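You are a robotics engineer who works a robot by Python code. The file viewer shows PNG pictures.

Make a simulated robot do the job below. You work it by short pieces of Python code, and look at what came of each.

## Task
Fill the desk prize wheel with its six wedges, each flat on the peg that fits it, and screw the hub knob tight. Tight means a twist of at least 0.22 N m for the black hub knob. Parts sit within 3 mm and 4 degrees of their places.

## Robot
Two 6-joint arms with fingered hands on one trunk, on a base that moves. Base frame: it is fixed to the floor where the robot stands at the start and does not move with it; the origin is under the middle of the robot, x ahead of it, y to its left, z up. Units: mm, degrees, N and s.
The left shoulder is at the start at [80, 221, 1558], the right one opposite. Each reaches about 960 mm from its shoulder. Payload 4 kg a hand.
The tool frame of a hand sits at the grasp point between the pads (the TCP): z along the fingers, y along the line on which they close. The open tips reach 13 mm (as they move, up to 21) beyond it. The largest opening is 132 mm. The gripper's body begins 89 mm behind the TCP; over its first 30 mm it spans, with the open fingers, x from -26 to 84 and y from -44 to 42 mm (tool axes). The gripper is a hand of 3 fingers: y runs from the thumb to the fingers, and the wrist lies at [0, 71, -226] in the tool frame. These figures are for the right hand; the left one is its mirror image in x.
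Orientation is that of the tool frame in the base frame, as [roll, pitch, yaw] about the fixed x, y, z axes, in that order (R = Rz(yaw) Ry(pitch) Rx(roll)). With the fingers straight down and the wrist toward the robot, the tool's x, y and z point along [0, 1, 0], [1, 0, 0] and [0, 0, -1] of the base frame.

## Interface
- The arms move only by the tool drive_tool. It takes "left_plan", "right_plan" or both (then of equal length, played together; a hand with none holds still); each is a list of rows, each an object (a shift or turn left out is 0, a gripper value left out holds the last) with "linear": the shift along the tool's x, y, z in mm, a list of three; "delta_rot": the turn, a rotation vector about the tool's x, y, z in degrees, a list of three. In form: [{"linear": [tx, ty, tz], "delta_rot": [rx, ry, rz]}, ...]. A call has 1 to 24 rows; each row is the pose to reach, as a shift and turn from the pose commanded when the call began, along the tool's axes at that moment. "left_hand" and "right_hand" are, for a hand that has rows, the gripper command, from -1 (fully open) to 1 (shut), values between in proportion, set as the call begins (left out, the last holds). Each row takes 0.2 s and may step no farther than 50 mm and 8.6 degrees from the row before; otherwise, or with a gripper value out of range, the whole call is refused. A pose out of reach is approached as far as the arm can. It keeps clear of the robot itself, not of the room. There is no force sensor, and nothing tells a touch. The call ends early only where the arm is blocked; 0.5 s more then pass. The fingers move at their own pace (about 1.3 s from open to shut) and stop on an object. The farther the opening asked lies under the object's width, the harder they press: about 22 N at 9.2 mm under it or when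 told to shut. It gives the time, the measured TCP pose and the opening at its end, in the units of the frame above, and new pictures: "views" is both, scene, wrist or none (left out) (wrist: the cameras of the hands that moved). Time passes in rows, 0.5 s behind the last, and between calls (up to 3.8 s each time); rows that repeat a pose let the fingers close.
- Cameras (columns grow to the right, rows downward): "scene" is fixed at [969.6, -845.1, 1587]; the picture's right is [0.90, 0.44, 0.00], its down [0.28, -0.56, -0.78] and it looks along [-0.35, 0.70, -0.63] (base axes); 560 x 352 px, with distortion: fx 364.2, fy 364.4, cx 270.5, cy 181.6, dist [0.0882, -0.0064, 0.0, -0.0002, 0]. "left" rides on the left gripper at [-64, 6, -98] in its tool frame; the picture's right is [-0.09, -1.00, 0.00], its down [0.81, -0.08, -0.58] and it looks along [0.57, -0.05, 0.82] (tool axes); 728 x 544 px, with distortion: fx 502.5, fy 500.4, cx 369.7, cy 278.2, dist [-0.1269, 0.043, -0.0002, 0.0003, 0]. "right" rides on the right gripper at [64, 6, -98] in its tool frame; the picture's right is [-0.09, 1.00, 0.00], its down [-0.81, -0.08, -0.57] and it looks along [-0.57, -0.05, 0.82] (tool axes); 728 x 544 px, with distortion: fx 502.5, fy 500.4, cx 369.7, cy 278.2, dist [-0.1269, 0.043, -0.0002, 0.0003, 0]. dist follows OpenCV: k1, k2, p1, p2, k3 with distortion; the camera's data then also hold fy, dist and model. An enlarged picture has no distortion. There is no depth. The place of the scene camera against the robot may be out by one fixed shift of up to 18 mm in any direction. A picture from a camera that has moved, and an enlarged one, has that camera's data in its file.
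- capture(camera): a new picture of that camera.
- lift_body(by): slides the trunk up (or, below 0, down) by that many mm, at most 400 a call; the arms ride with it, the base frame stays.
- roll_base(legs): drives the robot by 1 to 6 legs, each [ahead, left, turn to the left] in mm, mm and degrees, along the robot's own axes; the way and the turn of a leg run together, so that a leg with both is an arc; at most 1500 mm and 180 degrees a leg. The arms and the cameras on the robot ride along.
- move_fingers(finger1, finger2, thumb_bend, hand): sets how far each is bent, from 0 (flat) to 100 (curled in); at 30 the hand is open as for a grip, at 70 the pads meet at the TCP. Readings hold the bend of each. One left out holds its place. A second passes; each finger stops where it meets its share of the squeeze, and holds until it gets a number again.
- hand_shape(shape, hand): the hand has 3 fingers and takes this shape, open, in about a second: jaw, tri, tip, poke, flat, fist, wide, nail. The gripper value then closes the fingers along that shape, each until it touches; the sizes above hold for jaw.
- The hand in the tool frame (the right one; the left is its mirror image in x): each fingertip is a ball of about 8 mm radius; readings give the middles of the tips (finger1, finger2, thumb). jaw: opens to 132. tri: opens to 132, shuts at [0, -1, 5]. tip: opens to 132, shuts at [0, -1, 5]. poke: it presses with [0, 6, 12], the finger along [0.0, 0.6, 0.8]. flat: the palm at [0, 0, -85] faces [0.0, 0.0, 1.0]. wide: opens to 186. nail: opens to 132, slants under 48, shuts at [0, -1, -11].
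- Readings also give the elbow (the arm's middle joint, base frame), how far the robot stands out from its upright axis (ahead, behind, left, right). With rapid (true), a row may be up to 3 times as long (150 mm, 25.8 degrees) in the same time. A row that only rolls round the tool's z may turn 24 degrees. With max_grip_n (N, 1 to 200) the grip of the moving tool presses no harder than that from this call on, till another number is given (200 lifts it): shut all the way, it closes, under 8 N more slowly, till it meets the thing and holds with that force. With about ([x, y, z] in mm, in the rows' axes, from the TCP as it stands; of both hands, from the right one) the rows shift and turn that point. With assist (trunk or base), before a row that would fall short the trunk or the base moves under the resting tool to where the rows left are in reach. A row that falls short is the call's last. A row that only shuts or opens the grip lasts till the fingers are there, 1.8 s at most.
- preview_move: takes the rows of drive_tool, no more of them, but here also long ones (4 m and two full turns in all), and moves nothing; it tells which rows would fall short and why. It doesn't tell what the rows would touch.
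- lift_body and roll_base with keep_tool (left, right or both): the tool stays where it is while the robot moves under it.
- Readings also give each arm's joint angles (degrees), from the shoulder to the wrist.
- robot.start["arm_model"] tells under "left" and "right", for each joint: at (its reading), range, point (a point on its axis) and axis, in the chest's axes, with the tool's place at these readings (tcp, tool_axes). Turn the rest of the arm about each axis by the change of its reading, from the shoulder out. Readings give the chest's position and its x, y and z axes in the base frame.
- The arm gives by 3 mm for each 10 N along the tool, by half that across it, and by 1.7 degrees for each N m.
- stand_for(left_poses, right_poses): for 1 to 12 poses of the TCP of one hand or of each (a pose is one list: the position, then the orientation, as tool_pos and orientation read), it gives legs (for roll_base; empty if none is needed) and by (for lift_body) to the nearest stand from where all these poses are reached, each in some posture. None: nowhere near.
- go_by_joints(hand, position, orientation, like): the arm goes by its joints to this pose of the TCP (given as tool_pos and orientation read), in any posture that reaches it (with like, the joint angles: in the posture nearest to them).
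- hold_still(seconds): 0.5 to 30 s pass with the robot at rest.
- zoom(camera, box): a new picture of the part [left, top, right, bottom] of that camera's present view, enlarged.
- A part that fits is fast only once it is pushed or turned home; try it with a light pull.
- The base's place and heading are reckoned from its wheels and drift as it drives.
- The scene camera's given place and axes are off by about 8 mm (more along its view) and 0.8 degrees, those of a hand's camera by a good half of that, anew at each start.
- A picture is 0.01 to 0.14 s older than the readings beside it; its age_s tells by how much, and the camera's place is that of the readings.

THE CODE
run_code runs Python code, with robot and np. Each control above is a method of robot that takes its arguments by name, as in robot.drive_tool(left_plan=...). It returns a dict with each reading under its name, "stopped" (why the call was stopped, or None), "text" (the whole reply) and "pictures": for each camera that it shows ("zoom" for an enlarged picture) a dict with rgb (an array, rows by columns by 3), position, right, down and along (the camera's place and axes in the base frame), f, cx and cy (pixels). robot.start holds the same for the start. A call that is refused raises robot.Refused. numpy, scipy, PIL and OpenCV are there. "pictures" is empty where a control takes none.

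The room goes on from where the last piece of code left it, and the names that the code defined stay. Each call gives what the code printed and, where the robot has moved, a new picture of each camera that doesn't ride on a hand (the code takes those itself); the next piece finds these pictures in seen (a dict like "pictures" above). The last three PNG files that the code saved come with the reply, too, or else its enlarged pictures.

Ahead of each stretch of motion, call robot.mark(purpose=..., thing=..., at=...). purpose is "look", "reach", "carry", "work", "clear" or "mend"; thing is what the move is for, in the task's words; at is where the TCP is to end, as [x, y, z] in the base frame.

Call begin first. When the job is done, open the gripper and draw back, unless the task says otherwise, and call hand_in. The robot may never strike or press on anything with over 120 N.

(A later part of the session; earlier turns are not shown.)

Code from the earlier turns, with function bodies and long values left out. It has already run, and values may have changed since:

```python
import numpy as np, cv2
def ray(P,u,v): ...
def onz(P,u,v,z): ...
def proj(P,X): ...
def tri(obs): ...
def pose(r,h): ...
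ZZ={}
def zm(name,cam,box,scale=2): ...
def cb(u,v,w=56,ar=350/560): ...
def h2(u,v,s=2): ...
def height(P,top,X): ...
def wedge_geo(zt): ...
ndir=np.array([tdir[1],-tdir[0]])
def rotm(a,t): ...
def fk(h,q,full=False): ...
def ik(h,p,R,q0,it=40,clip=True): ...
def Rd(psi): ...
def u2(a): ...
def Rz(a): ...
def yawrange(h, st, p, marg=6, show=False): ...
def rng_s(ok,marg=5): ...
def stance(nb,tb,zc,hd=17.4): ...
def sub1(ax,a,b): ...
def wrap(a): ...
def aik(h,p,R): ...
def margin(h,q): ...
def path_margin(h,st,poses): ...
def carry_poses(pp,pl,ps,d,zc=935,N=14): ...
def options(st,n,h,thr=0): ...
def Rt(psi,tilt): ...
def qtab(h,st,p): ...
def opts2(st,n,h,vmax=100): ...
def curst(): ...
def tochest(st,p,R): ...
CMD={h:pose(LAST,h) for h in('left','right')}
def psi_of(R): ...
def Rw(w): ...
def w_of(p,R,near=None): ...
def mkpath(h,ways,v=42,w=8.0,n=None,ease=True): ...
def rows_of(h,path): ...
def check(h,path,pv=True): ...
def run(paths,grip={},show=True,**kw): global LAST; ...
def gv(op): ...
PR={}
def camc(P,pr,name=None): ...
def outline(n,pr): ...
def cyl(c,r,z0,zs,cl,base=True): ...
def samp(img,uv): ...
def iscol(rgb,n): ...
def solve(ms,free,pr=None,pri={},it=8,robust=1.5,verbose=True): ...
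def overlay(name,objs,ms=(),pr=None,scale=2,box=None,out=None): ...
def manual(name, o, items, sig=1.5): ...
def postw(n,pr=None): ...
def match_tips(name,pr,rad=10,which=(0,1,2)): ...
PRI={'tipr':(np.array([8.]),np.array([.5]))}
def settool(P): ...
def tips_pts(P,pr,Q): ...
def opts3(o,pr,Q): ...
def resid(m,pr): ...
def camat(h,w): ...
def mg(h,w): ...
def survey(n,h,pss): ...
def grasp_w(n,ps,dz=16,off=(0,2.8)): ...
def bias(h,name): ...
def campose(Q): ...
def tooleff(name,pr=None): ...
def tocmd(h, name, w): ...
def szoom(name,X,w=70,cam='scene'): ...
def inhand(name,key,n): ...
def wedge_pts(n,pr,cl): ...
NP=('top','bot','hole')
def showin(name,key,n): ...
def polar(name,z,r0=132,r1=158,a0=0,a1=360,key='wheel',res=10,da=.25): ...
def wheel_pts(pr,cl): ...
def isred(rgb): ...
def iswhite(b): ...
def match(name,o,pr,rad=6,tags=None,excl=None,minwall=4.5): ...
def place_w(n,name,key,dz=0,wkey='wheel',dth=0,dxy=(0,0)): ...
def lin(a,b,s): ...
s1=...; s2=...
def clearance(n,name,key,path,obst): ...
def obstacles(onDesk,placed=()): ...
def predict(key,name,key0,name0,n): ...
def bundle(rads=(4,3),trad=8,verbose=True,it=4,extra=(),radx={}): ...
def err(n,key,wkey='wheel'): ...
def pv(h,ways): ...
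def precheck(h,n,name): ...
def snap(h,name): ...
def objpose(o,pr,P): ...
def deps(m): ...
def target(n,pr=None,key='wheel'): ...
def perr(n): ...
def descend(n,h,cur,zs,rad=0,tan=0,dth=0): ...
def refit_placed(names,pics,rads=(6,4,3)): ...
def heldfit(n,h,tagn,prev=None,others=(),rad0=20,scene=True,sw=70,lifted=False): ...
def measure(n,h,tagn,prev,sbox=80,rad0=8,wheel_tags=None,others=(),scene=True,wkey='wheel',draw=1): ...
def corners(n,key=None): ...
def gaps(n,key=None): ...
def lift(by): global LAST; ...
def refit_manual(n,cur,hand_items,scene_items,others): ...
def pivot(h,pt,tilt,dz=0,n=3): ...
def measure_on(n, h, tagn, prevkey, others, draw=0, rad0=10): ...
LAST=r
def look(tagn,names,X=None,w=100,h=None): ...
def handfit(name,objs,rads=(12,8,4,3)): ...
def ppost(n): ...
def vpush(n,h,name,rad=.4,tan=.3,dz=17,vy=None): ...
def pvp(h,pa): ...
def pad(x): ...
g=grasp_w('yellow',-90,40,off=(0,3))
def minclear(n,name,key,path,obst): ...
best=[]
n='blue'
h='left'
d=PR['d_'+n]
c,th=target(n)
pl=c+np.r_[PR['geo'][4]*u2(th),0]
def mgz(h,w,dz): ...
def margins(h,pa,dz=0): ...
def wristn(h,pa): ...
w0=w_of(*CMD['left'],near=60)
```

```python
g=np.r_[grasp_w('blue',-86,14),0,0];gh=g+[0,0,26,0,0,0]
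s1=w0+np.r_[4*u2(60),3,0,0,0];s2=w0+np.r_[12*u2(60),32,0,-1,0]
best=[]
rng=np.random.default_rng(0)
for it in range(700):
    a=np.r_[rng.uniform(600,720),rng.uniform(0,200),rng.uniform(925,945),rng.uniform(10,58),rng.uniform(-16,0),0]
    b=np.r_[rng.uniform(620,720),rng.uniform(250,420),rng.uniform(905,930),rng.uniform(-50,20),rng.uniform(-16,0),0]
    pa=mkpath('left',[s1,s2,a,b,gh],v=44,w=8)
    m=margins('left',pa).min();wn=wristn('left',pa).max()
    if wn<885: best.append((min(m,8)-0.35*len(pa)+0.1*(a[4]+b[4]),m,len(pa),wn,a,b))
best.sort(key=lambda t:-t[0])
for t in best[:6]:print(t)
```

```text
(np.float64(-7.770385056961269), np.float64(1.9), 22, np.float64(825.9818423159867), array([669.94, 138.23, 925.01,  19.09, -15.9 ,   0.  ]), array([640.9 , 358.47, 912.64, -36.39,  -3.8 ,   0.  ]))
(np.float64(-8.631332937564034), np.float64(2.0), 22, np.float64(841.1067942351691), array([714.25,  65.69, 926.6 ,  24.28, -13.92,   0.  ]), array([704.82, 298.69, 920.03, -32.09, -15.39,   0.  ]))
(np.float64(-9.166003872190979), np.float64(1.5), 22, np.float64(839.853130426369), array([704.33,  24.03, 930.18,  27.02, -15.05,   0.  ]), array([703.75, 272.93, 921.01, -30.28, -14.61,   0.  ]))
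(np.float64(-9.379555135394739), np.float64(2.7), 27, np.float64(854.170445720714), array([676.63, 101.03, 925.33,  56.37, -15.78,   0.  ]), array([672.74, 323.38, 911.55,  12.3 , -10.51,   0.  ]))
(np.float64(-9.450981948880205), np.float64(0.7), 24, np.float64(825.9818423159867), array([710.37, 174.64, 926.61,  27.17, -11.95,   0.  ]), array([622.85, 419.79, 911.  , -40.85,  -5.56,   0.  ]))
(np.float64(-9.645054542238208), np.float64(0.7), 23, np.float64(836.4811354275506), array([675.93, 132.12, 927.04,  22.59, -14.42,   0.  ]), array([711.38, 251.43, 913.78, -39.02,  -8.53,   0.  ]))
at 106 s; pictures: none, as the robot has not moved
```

```python
def tipclear(pa,ob,op=50):
    T=np.array([[12,op/2+8,5],[-12,op/2+8,5],[0,-op/2-8,4]],float);out=[]
    for x in pa:
        X=T@Rw(x).T+x[:3];c=X[:,2].min()-8-850.6
        for nm,(cx,cy,r,z) in ob.items():
            k=np.hypot(X[:,0]-cx,X[:,1]-cy)<r+8+6
            if k.any():c=min(c,X[k,2].min()-8-z)
        out.append(c)
    return np.array(out)
ob=obstacles(['blue','yellow'],['purple','orange','green','pink'])
best=[]
for it in range(1200):
    a=np.r_[rng.uniform(620,720),rng.uniform(0,200),rng.uniform(925,945),rng.uniform(0,45),rng.uniform(-24,-12),0]
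    b=np.r_[rng.uniform(640,720),rng.uniform(250,400),rng.uniform(905,930),rng.uniform(-55,0),rng.uniform(-18,0),0]
    pa=mkpath('left',[s1,s2,a,b,gh],v=44,w=8)
    m=margins('left',pa).min();wn=wristn('left',pa).max();tc=tipclear(pa[3:],ob).min()
    if wn<885 and tc>8: best.append((min(m,6)-0.35*len(pa)+0.1*(a[4]+b[4]),m,len(pa),wn,tc,a,b))
best.sort(key=lambda t:-t[0])
for t in best[:6]:print(*[np.round(x,1) for x in t])
a,b=best[0][-2:];pa=mkpath('left',[s1,s2,a,b,gh],v=44,w=8);print(margins('left',pa),tipclear(pa,ob).round())
for x in pa:print(x.round(1))
print(pvp('left',pa))
```

```text
-4.2 6.2 22 847.9 13.8 [719.6 136.5 925.6   1.1 -23.4   0. ] [705.8 328.9 929.9 -53.9  -1.6   0. ]
-4.3 6.0 22 826.7 14.1 [631.2 141.1 926.1   2.2 -23.2   0. ] [660.4 357.1 924.4 -47.5  -2.8   0. ]
-4.7 6.1 22 826.8 16.8 [675.1  45.1 929.6   5.6 -21.4   0. ] [659.2 397.7 921.6 -54.   -9.    0. ]
-4.8 6.2 22 826.0 8.5 [625.1 130.1 926.9  19.7 -21.3   0. ] [651.3 298.7 908.3 -33.6  -9.5   0. ]
-4.8 8.1 22 826.0 11.9 [692.8  83.7 925.2  23.7 -23.8   0. ] [641.2 364.5 920.  -52.1  -7.1   0. ]
-4.8 5.6 22 859.5 8.8 [696.2  38.9 933.5  21.5 -22.4   0. ] [719.6 329.3 907.4 -51.9  -4.6   0. ]
[22.2 17.2 12.4  9.   6.9  6.2  6.5  7.7  9.2 10.3 10.4 10.2 10.5 11.6
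 13.9 17.5 22.6 29.3 37.2 46.2 47.8 44.1] [ 6. 14. 31. 27. 23. 15. 14. 15. 51. 50. 51. 54. 56. 59. 62. 64. 66. 66.
 60. 24. 14. 34.]
[ 571.5 -143.9  926.4   60.    -0.5    0.1]
[ 590.2 -114.8  936.7   57.3   -4.2    0.1]
[614.2 -79.4 934.9  50.9  -8.    0.1]
[636.7 -45.5 933.1  43.9 -11.4   0.1]
[657.3 -12.9 931.3  36.8 -14.5   0.1]
[676.1  19.  929.6  29.5 -17.2   0. ]
[692.7  50.5 928.1  22.1 -19.6   0. ]
[706.7  81.9 926.8  14.5 -21.6   0. ]
[716.7 113.2 925.9   6.9 -23.    0. ]
[719.6 144.4 925.6  -0.9 -23.4   0. ]
[719.1 172.9 926.   -8.5 -21.8   0. ]
[718.  198.1 926.6 -15.7 -18.8   0. ]
[716.5 221.1 927.3 -22.6 -15.2   0. ]
[714.6 243.3 928.1 -29.3 -11.3   0. ]
[712.4 265.8 928.8 -36.1  -7.5   0. ]
[709.9 289.9 929.5 -43.2  -4.2   0. ]
[707.1 316.7 929.8 -50.6  -2.    0. ]
[703.6 346.5 928.8 -58.4  -1.2   0. ]
[698.3 378.2 923.2 -66.2  -0.7   0. ]
[691.6 411.1 914.3 -73.9  -0.3   0. ]
[684.2 444.9 903.9 -81.7  -0.    0. ]
[680.  463.7 898.1 -86.    0.    0. ]
every row is in reach
at 106 s; pictures: scene
```

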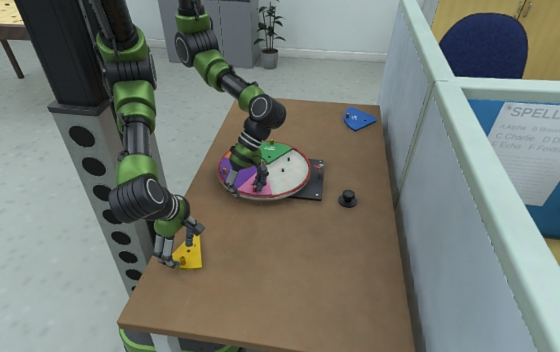

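```python
a=np.array([650,135,928,3,-23,0.]);b=np.array([668,357,922,-48,-3,0.])
s1=w0+np.r_[4.5*u2(55),2,0,0,0]
save=CMD['left'];CMD['left']=(s1[:3],Rw(s1));rest=mkpath('left',[s2,a,b,gh],v=44,w=8);CMD['left']=save
pa=[s1]+rest
print(len(pa),margins('left',pa).min(),tipclear(pa,ob).round(),wristn('left',pa).max());t=pvp('left',pa);print(t)
if 'every row' in t and margins('left',pa).min()>3:
    robot.mark(purpose='reach',thing='blue wedge',at=list(gh[:3]))
    run({'left':pa},grip={'left':gv(46)})
    precheck('left','blue','L52')
    look(52,['pink','purple','orange','green'])
```

```text
23 5.5 [-14.  10.  14.  31.  28.  25.  16.  20.  18.  16.  52.  53.  54.  55.
  57.  58.  58.  57.  54.  50.  17.  38.  34.] 829.1641676646608
every row is in reach
left cmd [679.97 463.72 898.09 -86.     0.     0.  ] meas [678.3 462.3 897.2 -86.2  -0.2  -0.1] open 45.7 q [23.5, 25.0, 0.0, 49.3, -38.8, -54.4, -109.8] chest 1578.2 t 111.6
L52 tool by camera [679.05 460.5  896.1  -86.01  -0.13  -0.17]
101 post base in tool [ 0.55  1.11 38.61] n [ 1.58  1.   -0.02 -0.02 -0.04 -0.  ] [[-12.3, 31.4, 5.2], [11.6, 30.8, 4.4], [0.0, -31.8, 3.9]]
[('s52', 83)] pink hole err (radial,tang,z) [ 0.61 -0.62  0.  ] yaw 0.49 tilt [0. 0.] | tip [ 0.71 -1.1   0.  ] c1 [ 1.1  -0.15  0.  ] mid [ 0.64 -0.06  0.  ] c9 [ 0.19 -0.15  0.  ]
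[('s52', 68)] purple hole err (radial,tang,z) [ 0.18 -1.45  0.  ] yaw 0.28 tilt [0. 0.] | tip [ 0.04 -1.8   0.  ] c1 [ 0.4  -1.33  0.  ] mid [-0.02 -1.19  0.  ] c9 [-0.44 -1.33  0.  ]
[('s52', 62)] orange hole err (radial,tang,z) [0.46 0.87 0.  ] yaw 0.43 tilt [0. 0.] | tip [0.72 0.21 0.  ] c1 [1.1  1.04 0.  ] mid [0.66 1.14 0.  ] c9 [0.22 1.04 0.  ]
[('s52', 69)] green hole err (radial,tang,z) [-0.13  0.73  0.  ] yaw 0.95 tilt [0. 0.] | tip [-0.08  0.19  0.  ] c1 [0.98 1.88 0.  ] mid [-0.26  2.23  0.  ] c9 [-1.49  1.86  0.  ]
at 112 s; pictures: scene, L52.png, ov_L52.png, s52.png
```

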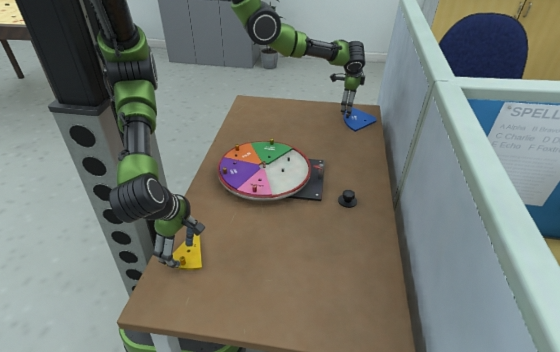

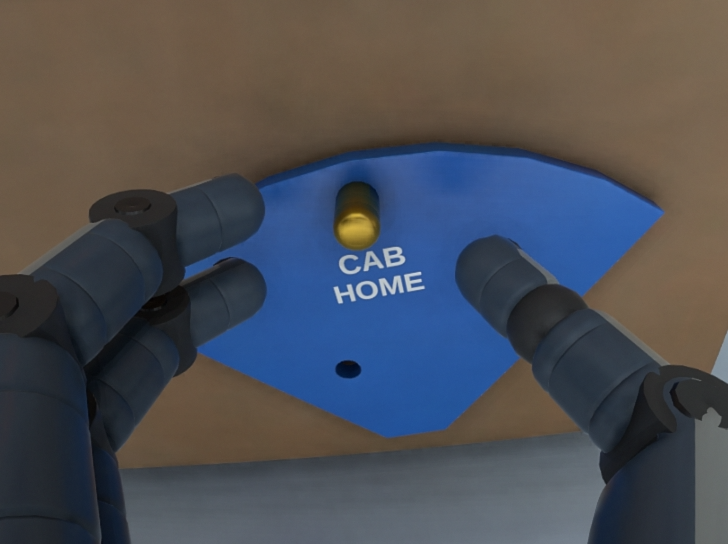

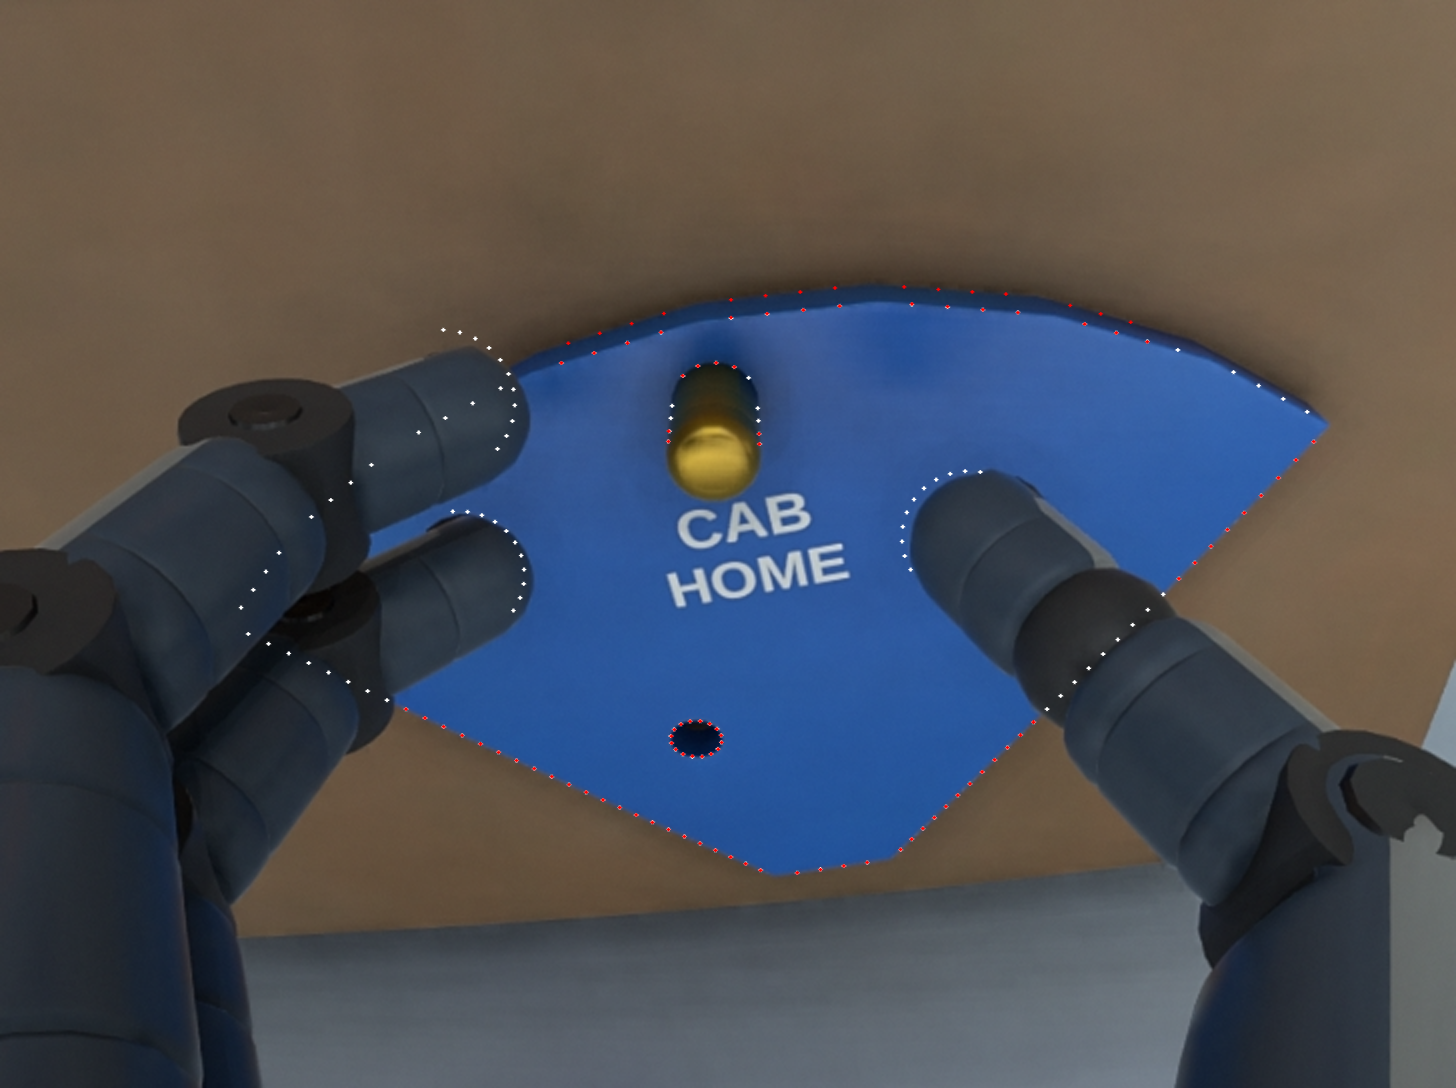

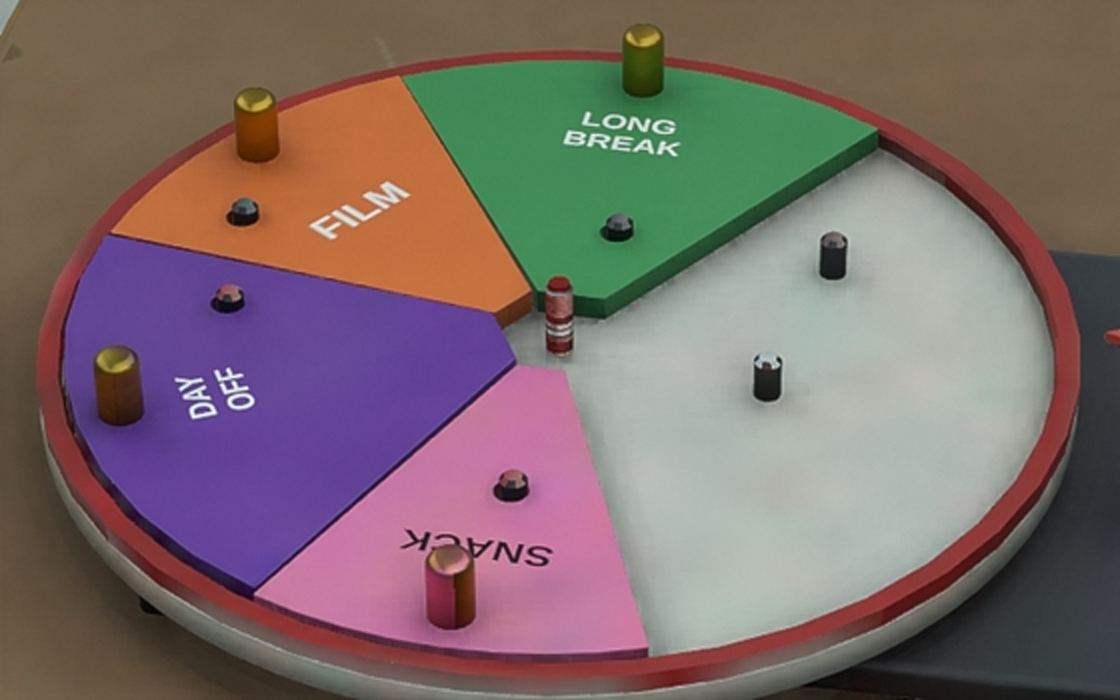

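```python
g=tocmd('left','L52',grasp_w('blue',-86,14.2));print(g)
robot.mark(purpose='reach',thing='blue wedge',at=list(g[:3]))
w0=w_of(*CMD['left'],near=-86)
run({'left':[lin(w0,g,s) for s in (.4,.8,1)]})
precheck('left','blue','L53')
```

```text
[680.31 465.33 873.68 -85.96   0.16   0.15]
left cmd [680.31 465.33 873.68 -85.96   0.16   0.15] meas [678.9 466.  873.  -86.1  -0.2  -0.1] open 45.7 q [23.6, 28.6, 0.0, 38.8, -42.3, -49.1, -104.2] chest 1578.2 t 112.7
L53 tool by camera [680.45 464.75 872.99 -85.95  -0.15   0.01]
101 post base in tool [-0.52  3.41 14.09] n [-0.28 -0.23  0.66  0.13 -0.03  0.04] [[-12.3, 31.4, 5.2], [11.6, 30.8, 4.4], [0.0, -31.8, 3.9]]
at 113 s; pictures: scene, L53.png, ov_L53.png
```

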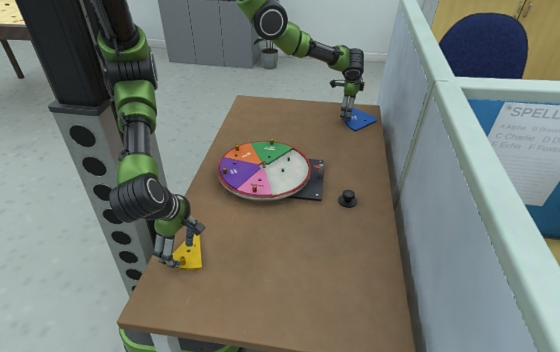

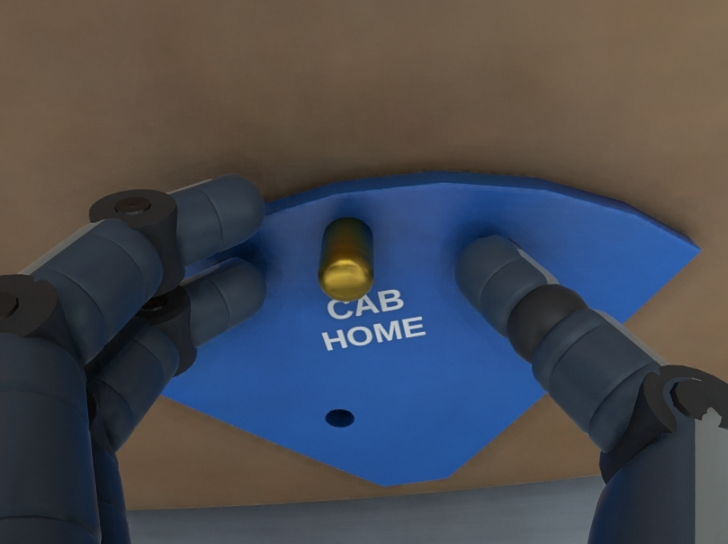

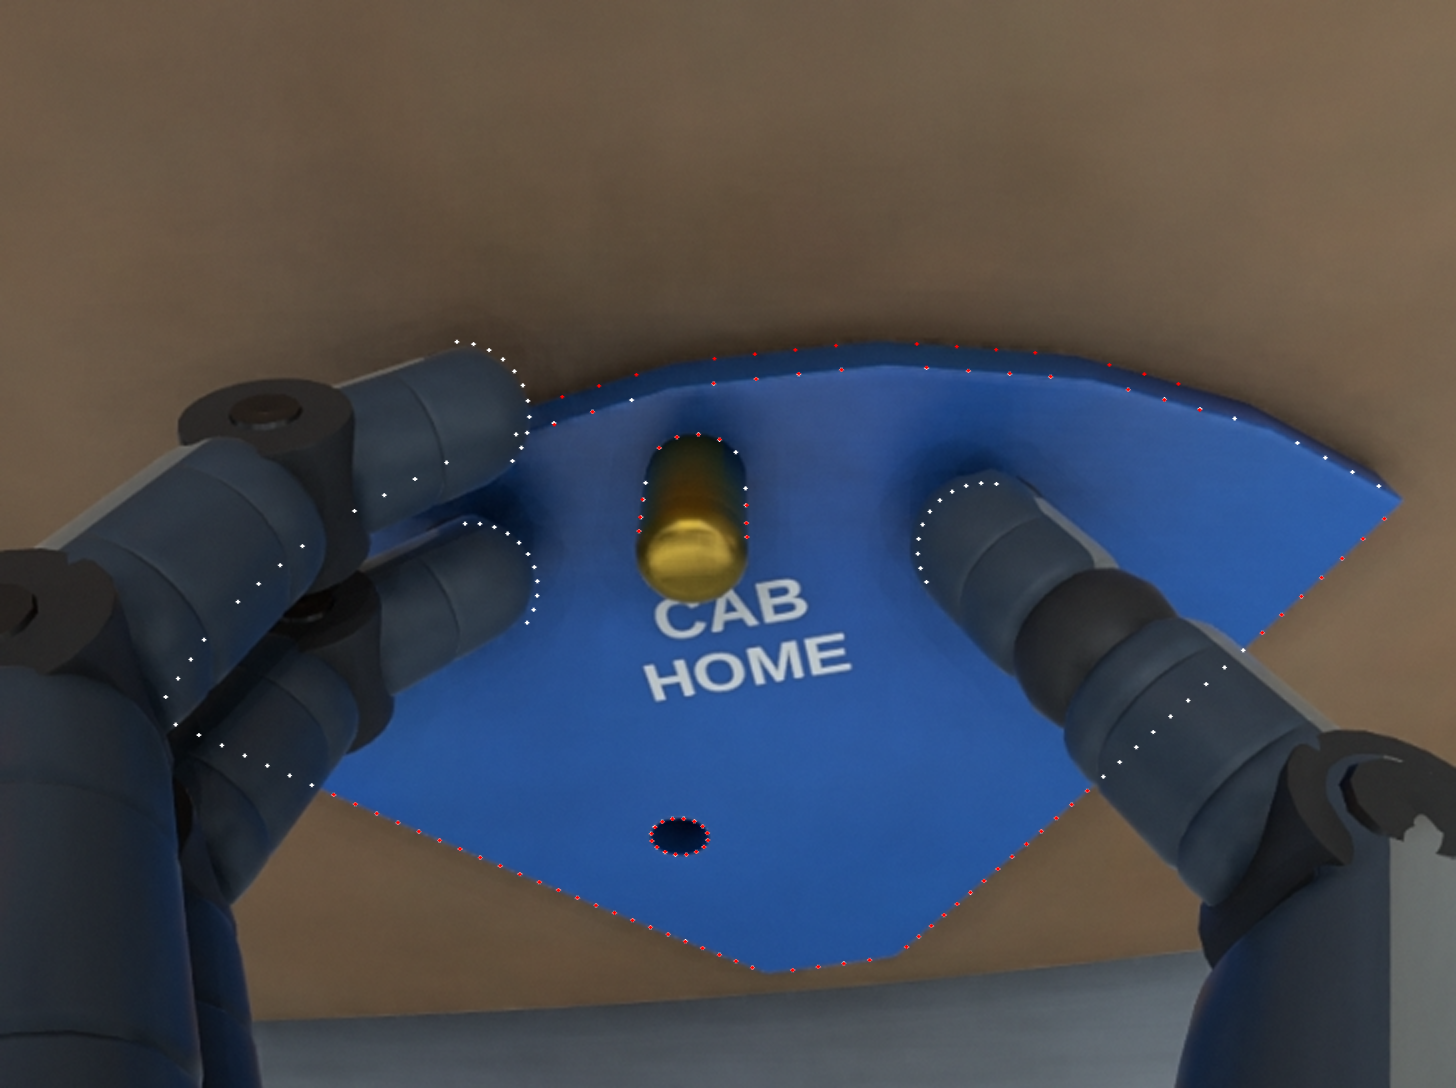

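```python
w0=w_of(*CMD['left'],near=-86)
run({'left':[w0+[0,0,-0.4,0,0,0]]*5},grip={'left':1})
print(LAST['left_fingertips'],LAST['left_bend'])
cur=heldfit('blue','left',54,sw=60)
```

```text
left cmd [680.31 465.33 873.28 -85.96   0.16   0.15] meas [678.8 465.8 872.6 -86.1  -0.2  -0.1] open 1.3 q [23.6, 28.7, 0.0, 38.7, -42.3, -49.1, -104.2] chest 1578.2 t 115.5
[[-12.7, 12.1, 5.2], [11.6, 1.6, 2.8], [0.1, -4.7, 1.6]] [68.0, 73.0, 73.0]
L54 tool by camera [680.31 464.69 872.7  -85.98  -0.16  -0.08]
[('L54', 'free', 70, 0.03), ('s54', 'free', 132, 0.11)] n [-0.29 -0.55  0.88  0.05  0.03  0.  ] [ 803.19  489.08  864.81   -1.09    2.66 -165.26]
L54 post base in tool [-0.46  7.57 12.72] hole [69.87 13.84  9.78] normal [-2.54  1.72] axis 169.33
at 116 s; pictures: scene, L54.png, s54.png, ov_L54.png
```

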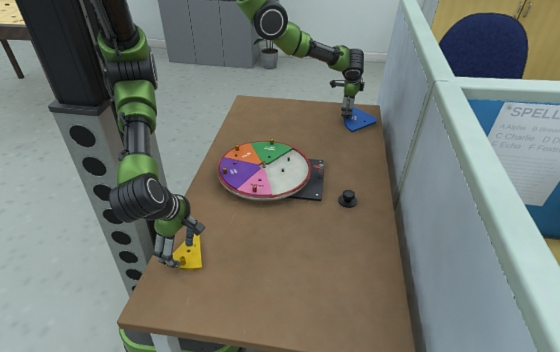

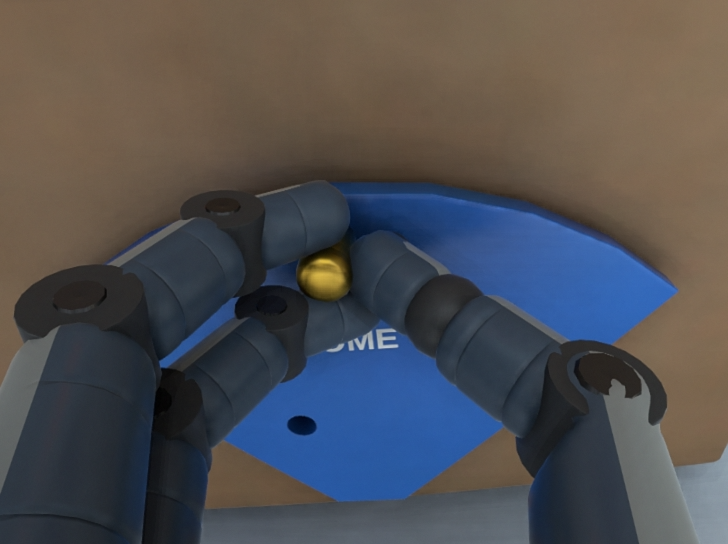

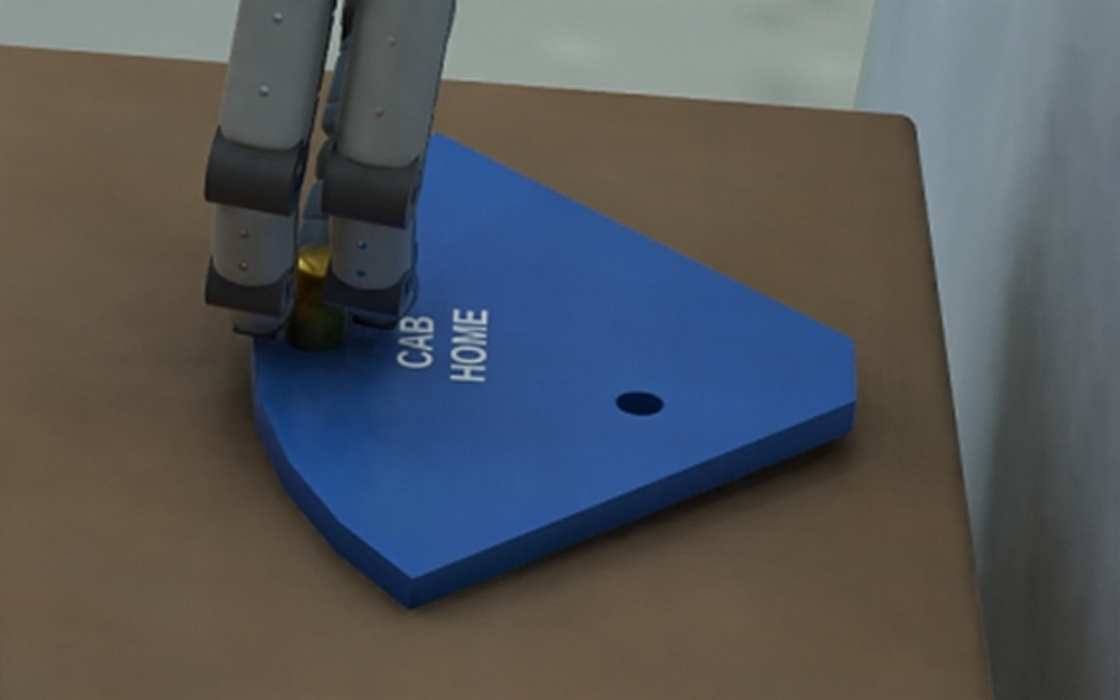

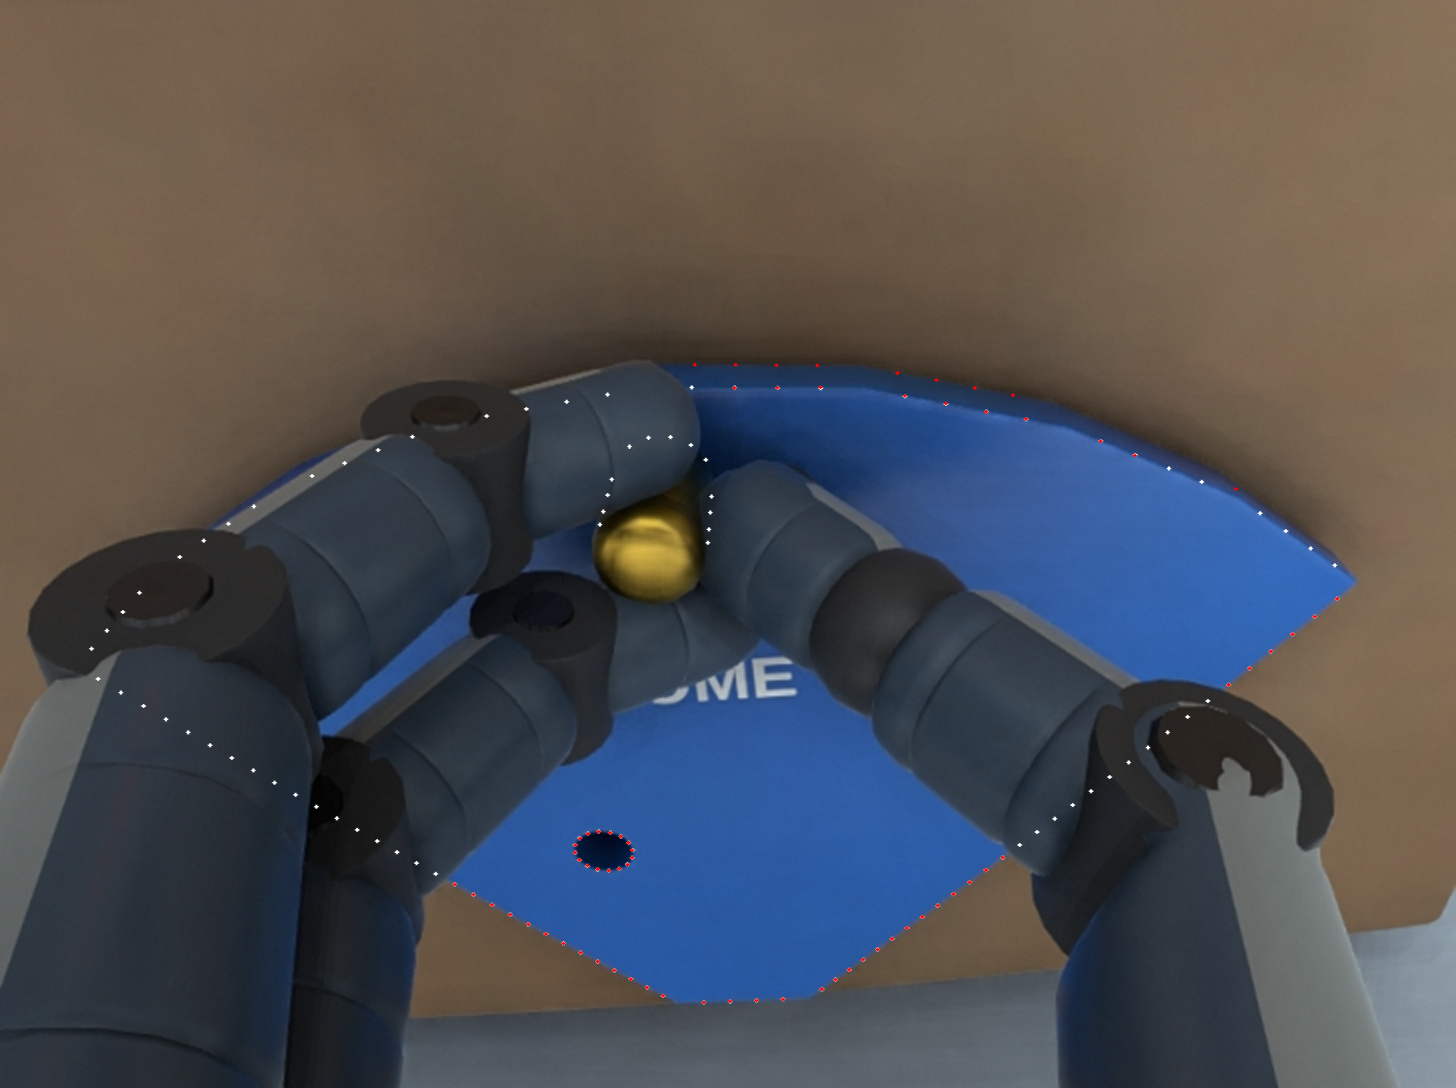

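```python
robot.mark(purpose='carry',thing='blue wedge',at=[668,-35,930])
p0=w_of(*CMD['left'],near=-86)
a1=p0+[-3,-8,34,4,0,0]
pa=mkpath('left',[p0+[0,0,11,0,0,0],a1],v=18,w=7.5);print(len(pa));run({'left':pa})
cur=heldfit('blue','left',55,prev=cur,rad0=20,sw=60)
print(LAST['left_fingertips'],LAST['left_bend'])
```

```text
3
left cmd [677.31 457.33 907.28 -81.96   0.16   0.15] meas [676.9 457.4 907.2 -82.   -0.2   0. ] open 1.1 q [22.8, 23.8, 0.0, 53.0, -39.0, -59.1, -107.3] chest 1578.2 t 116.7
L55 tool by camera [677.9  456.85 908.28 -81.96  -0.02  -0.02]
[('L55', 'free', 67, 0.67), ('s55', 'free', 129, 0.15)] n [ 2.76  0.71 -6.52 -0.46  0.13 -0.13] [ 799.61  485.95  903.57   -2.47    3.18 -160.87]
L55 post base in tool [ 2.47 15.29 18.04] hole [72.84 21.34 15.62] normal [-2.22  2.98] axis 169.16
[[-11.2, 6.1, 1.8], [12.0, 1.0, 1.7], [-0.3, -1.9, 1.2]] [72.0, 74.0, 75.0]
at 117 s; pictures: scene, L55.png, s55.png, ov_L55.png
```

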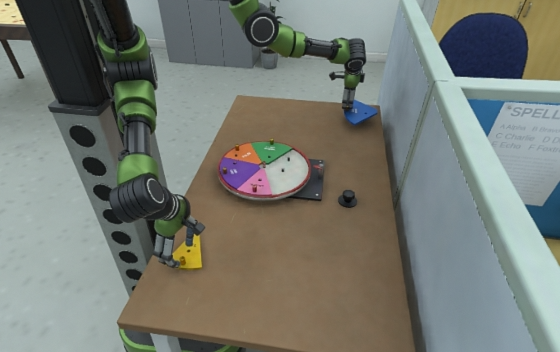

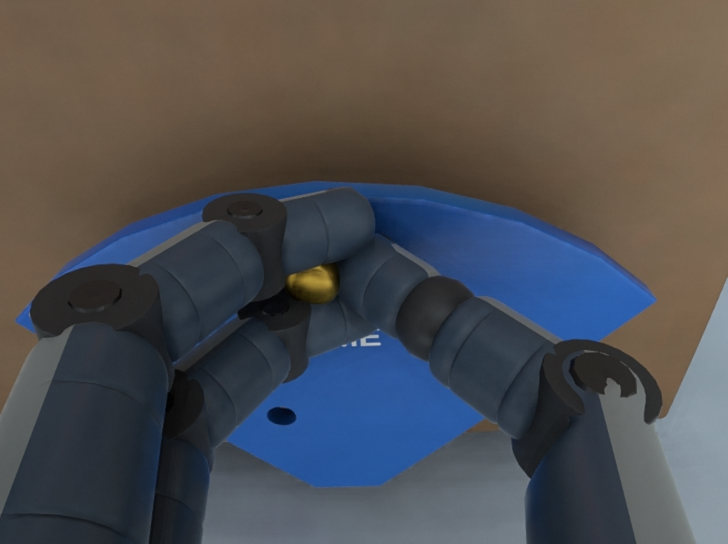

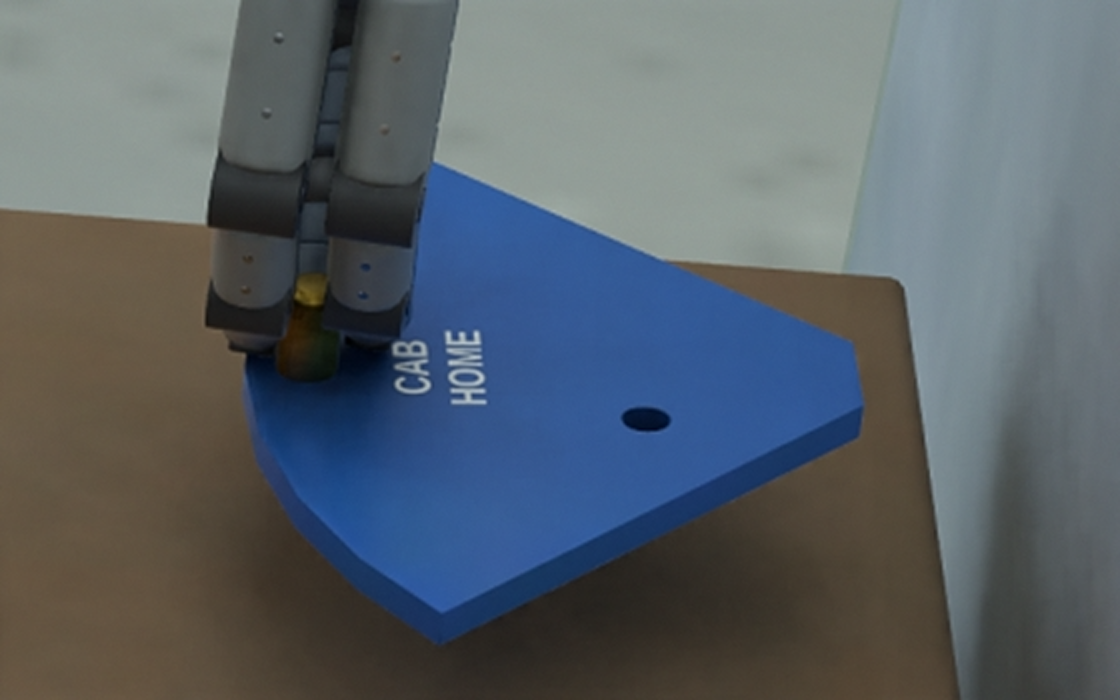

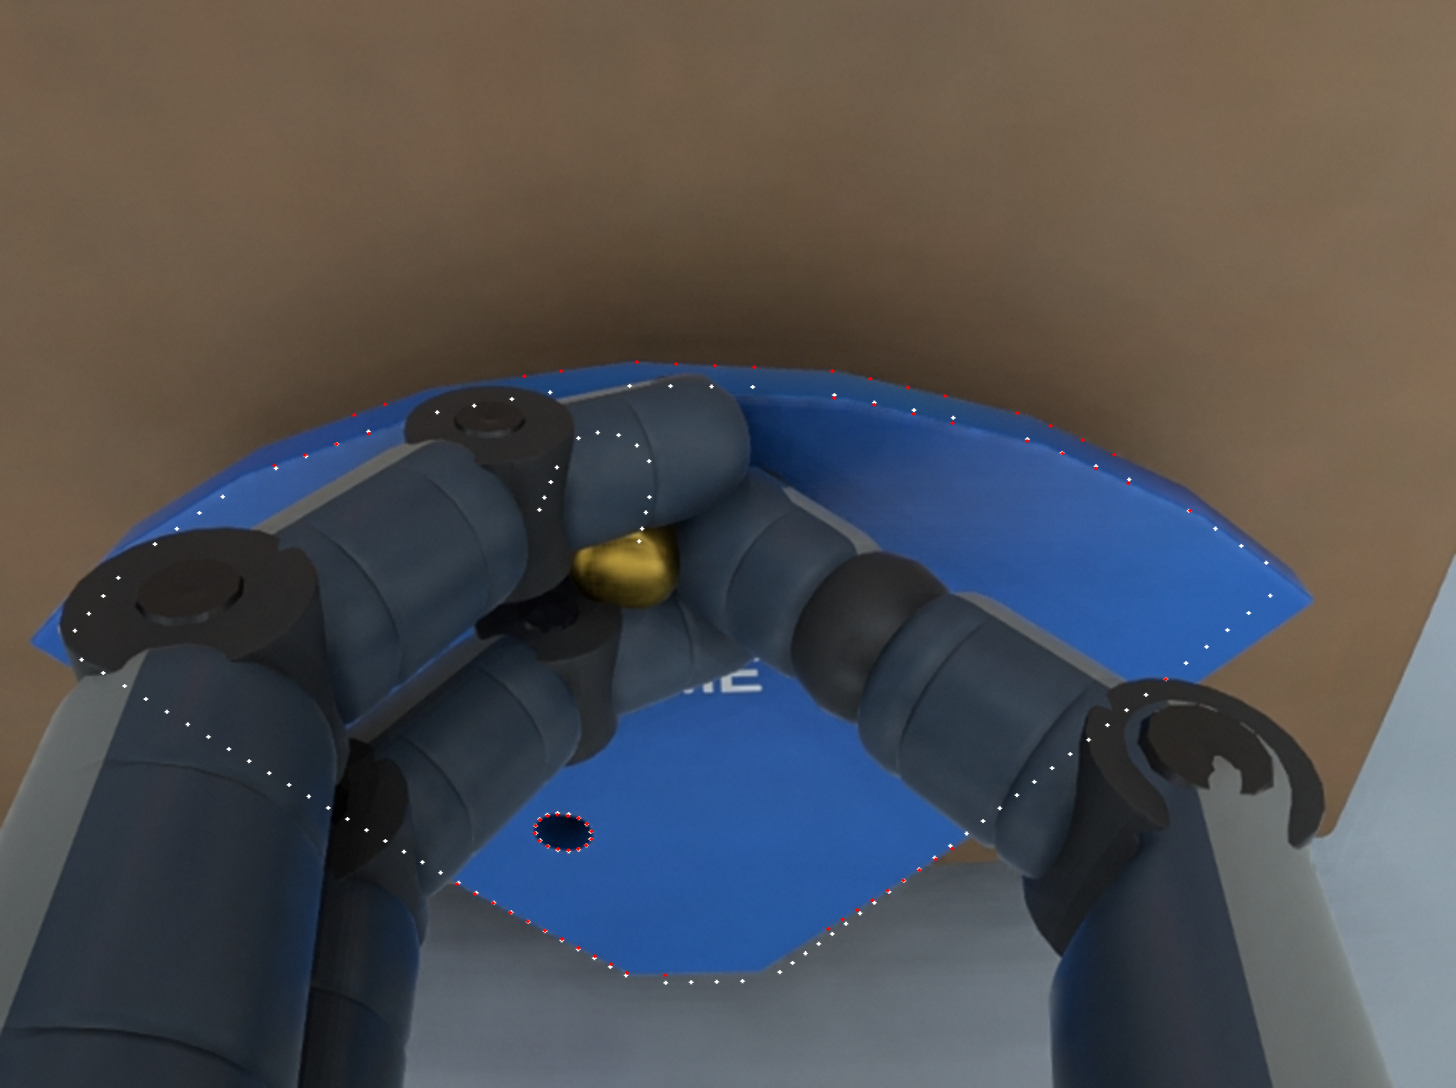

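```python
print(outline('blue',PR).round(1))
```

```text
[[ 14.8 -12.6]
 [103.7 -94. ]
 [119.2 -73.5]
 [130.6 -50.4]
 [137.6 -25.6]
 [140.    0. ]
 [137.6  25.6]
 [130.6  50.4]
 [119.2  73.5]
 [103.7  94. ]
 [ 14.8  12.6]]
at 117 s; pictures: none, as the robot has not moved
```

```python
name,key=cur;o=('free','blue',key);PR['n_'+name][:]=0
mm=[manual(name,o,[(1,656,300),(9,15.5,319),(10,315,487.5),(0,381.5,485),('hole',281.5,416)]),manual('s55',o,[(k,*h2(u,v)) for k,u,v in [(9,443,610),(10,862,405),(0,852,342),('hole',646,419)]])]
solve(mm,[key,'n_'+name],pri=PRI,verbose=False);showin(name,key,'blue')
L=[(name,o,NP),('s55',o,NP)]
for rad in(5,4,3):
    ms=[match(a,b,PR,rad,c) for a,b,c in L];solve(ms,[key,'n_'+name],pri=PRI,verbose=False)
print([(m['name'],m['o'][0],len(m['uv']),round(float(np.median(np.abs(resid(m,PR)))*m['sig']),2) if len(m['uv']) else None) for m in ms],'n',PR['n_'+name],PR[key])
showin(name,key,'blue');overlay(name,[o],ms)
wh=place_w('blue',*cur,24);print(wh,mgz('left',wh,0),mgz('left',place_w('blue',*cur,0),0))
```

```text
L55 post base in tool [-0.93 16.21 11.27] hole [69.45 22.46 12.66] normal [0.79 3.8 ] axis 169.36
[('L55', 'free', 67, 0.67), ('s55', 'free', 129, 0.15)] n [ 2.76  0.72 -6.54 -0.46  0.13 -0.12] [ 799.6   485.95  903.57   -2.48    3.18 -160.86]
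L55 post base in tool [ 2.48 15.31 18.04] hole [72.85 21.33 15.63] normal [-2.22  2.97] axis 169.15
[667.19 -45.3  929.38  68.31  -2.98  -2.22] (18.4, array([-24.,   1.,  87.,  36., -97.,  75.])) (21.8, array([-24.,   2.,  83.,  36., -93.,  73.]))
at 117 s; pictures: ov_L55.png
```

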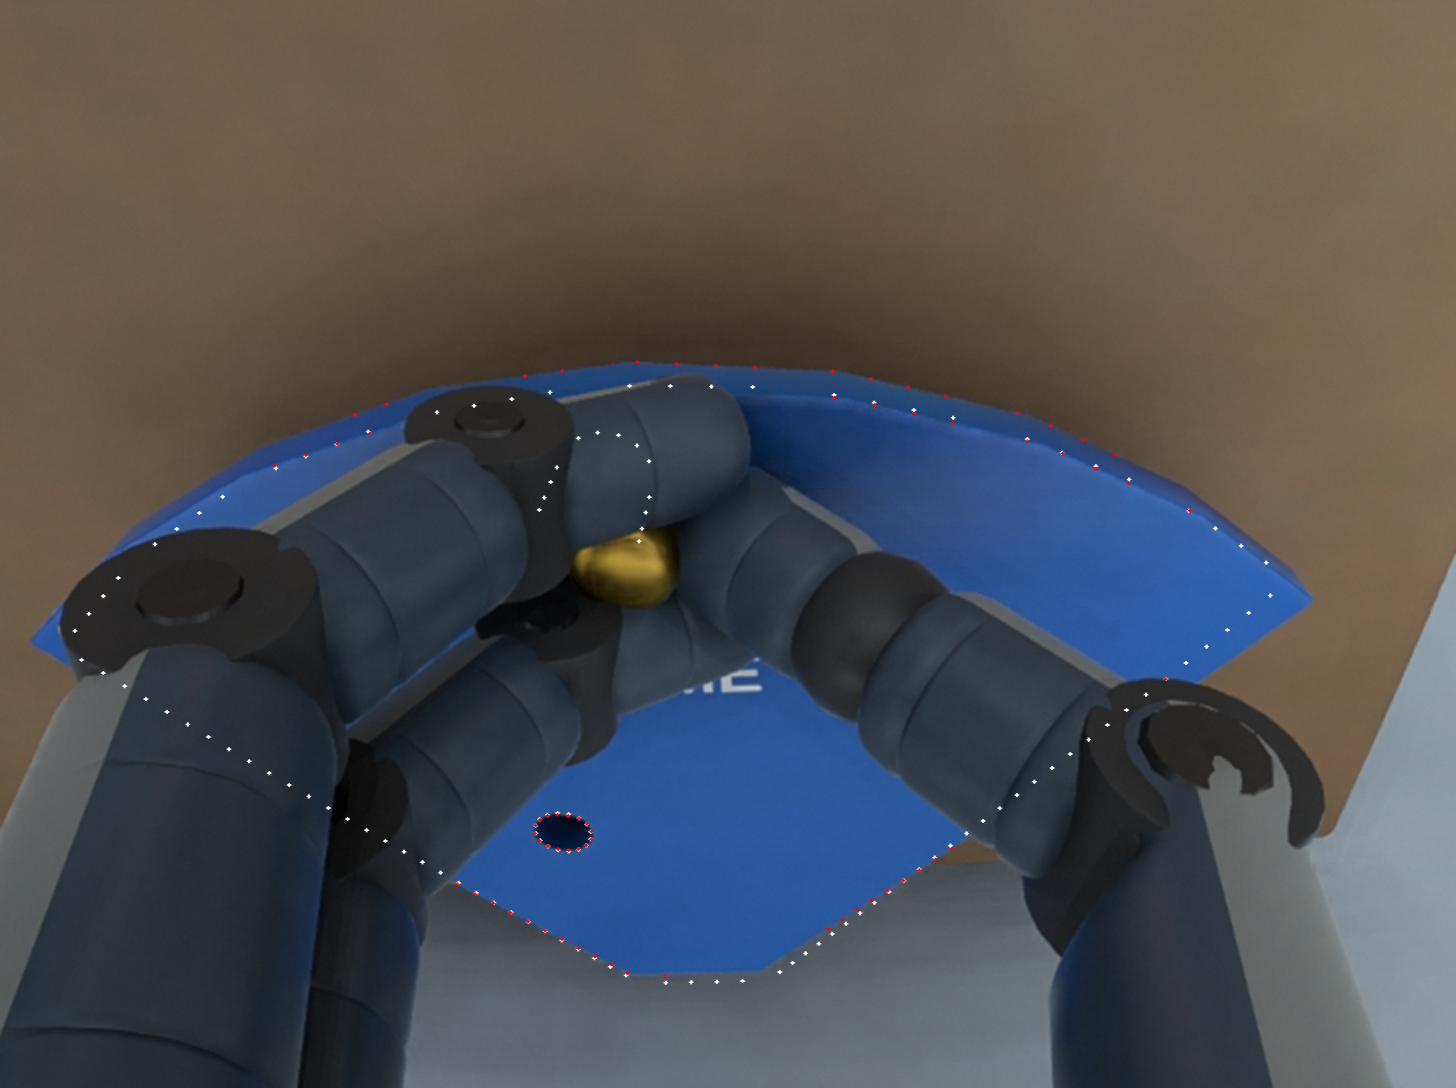

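```python
PR['n_L55'][:]=0
name,key=cur;o=('free','blue',key)
mm=[manual(name,o,[(1,656,300),(9,15.5,319),(10,315,487.5),(0,381.5,485),('hole',281.5,416)])]
solve(mm,[key],verbose=False)
for rad in(5,4,3):
    ms=[match(name,o,PR,rad,NP)];solve(ms,[key],verbose=False)
print(len(ms[0]['uv']),np.median(np.abs(resid(ms[0],PR)))*ms[0]['sig'],PR[key]);showin(name,key,'blue')
cur=heldfit('blue','left',56,prev=cur,rad0=8,sw=60)
print(ZZ['L55'].get('age_s'),np.abs(ZZ['L55']['rgb'].astype(int)-ZZ['L56']['rgb']).mean())
```

```text
86 0.12930973798593964 [ 800.9   480.15  894.93   -0.16   -0.93 -164.5 ]
L55 post base in tool [-0.98 10.65 11.3 ] hole [68.94 20.84 12.43] normal [0.92 0.07] axis 172.54
L56 tool by camera [677.9  456.85 908.28 -81.96  -0.02  -0.02]
[('L56', 'free', 68, 0.71), ('s56', 'free', 130, 0.16)] n [ 2.77  0.66 -6.53 -0.48  0.13 -0.12] [ 799.59  485.98  903.58   -2.47    3.18 -160.86]
L56 post base in tool [ 2.47 15.3  18.02] hole [72.84 21.34 15.63] normal [-2.2   2.97] axis 169.15
0.031 2.3476309995151907
at 117 s; pictures: L56.png, s56.png, ov_L56.png
```

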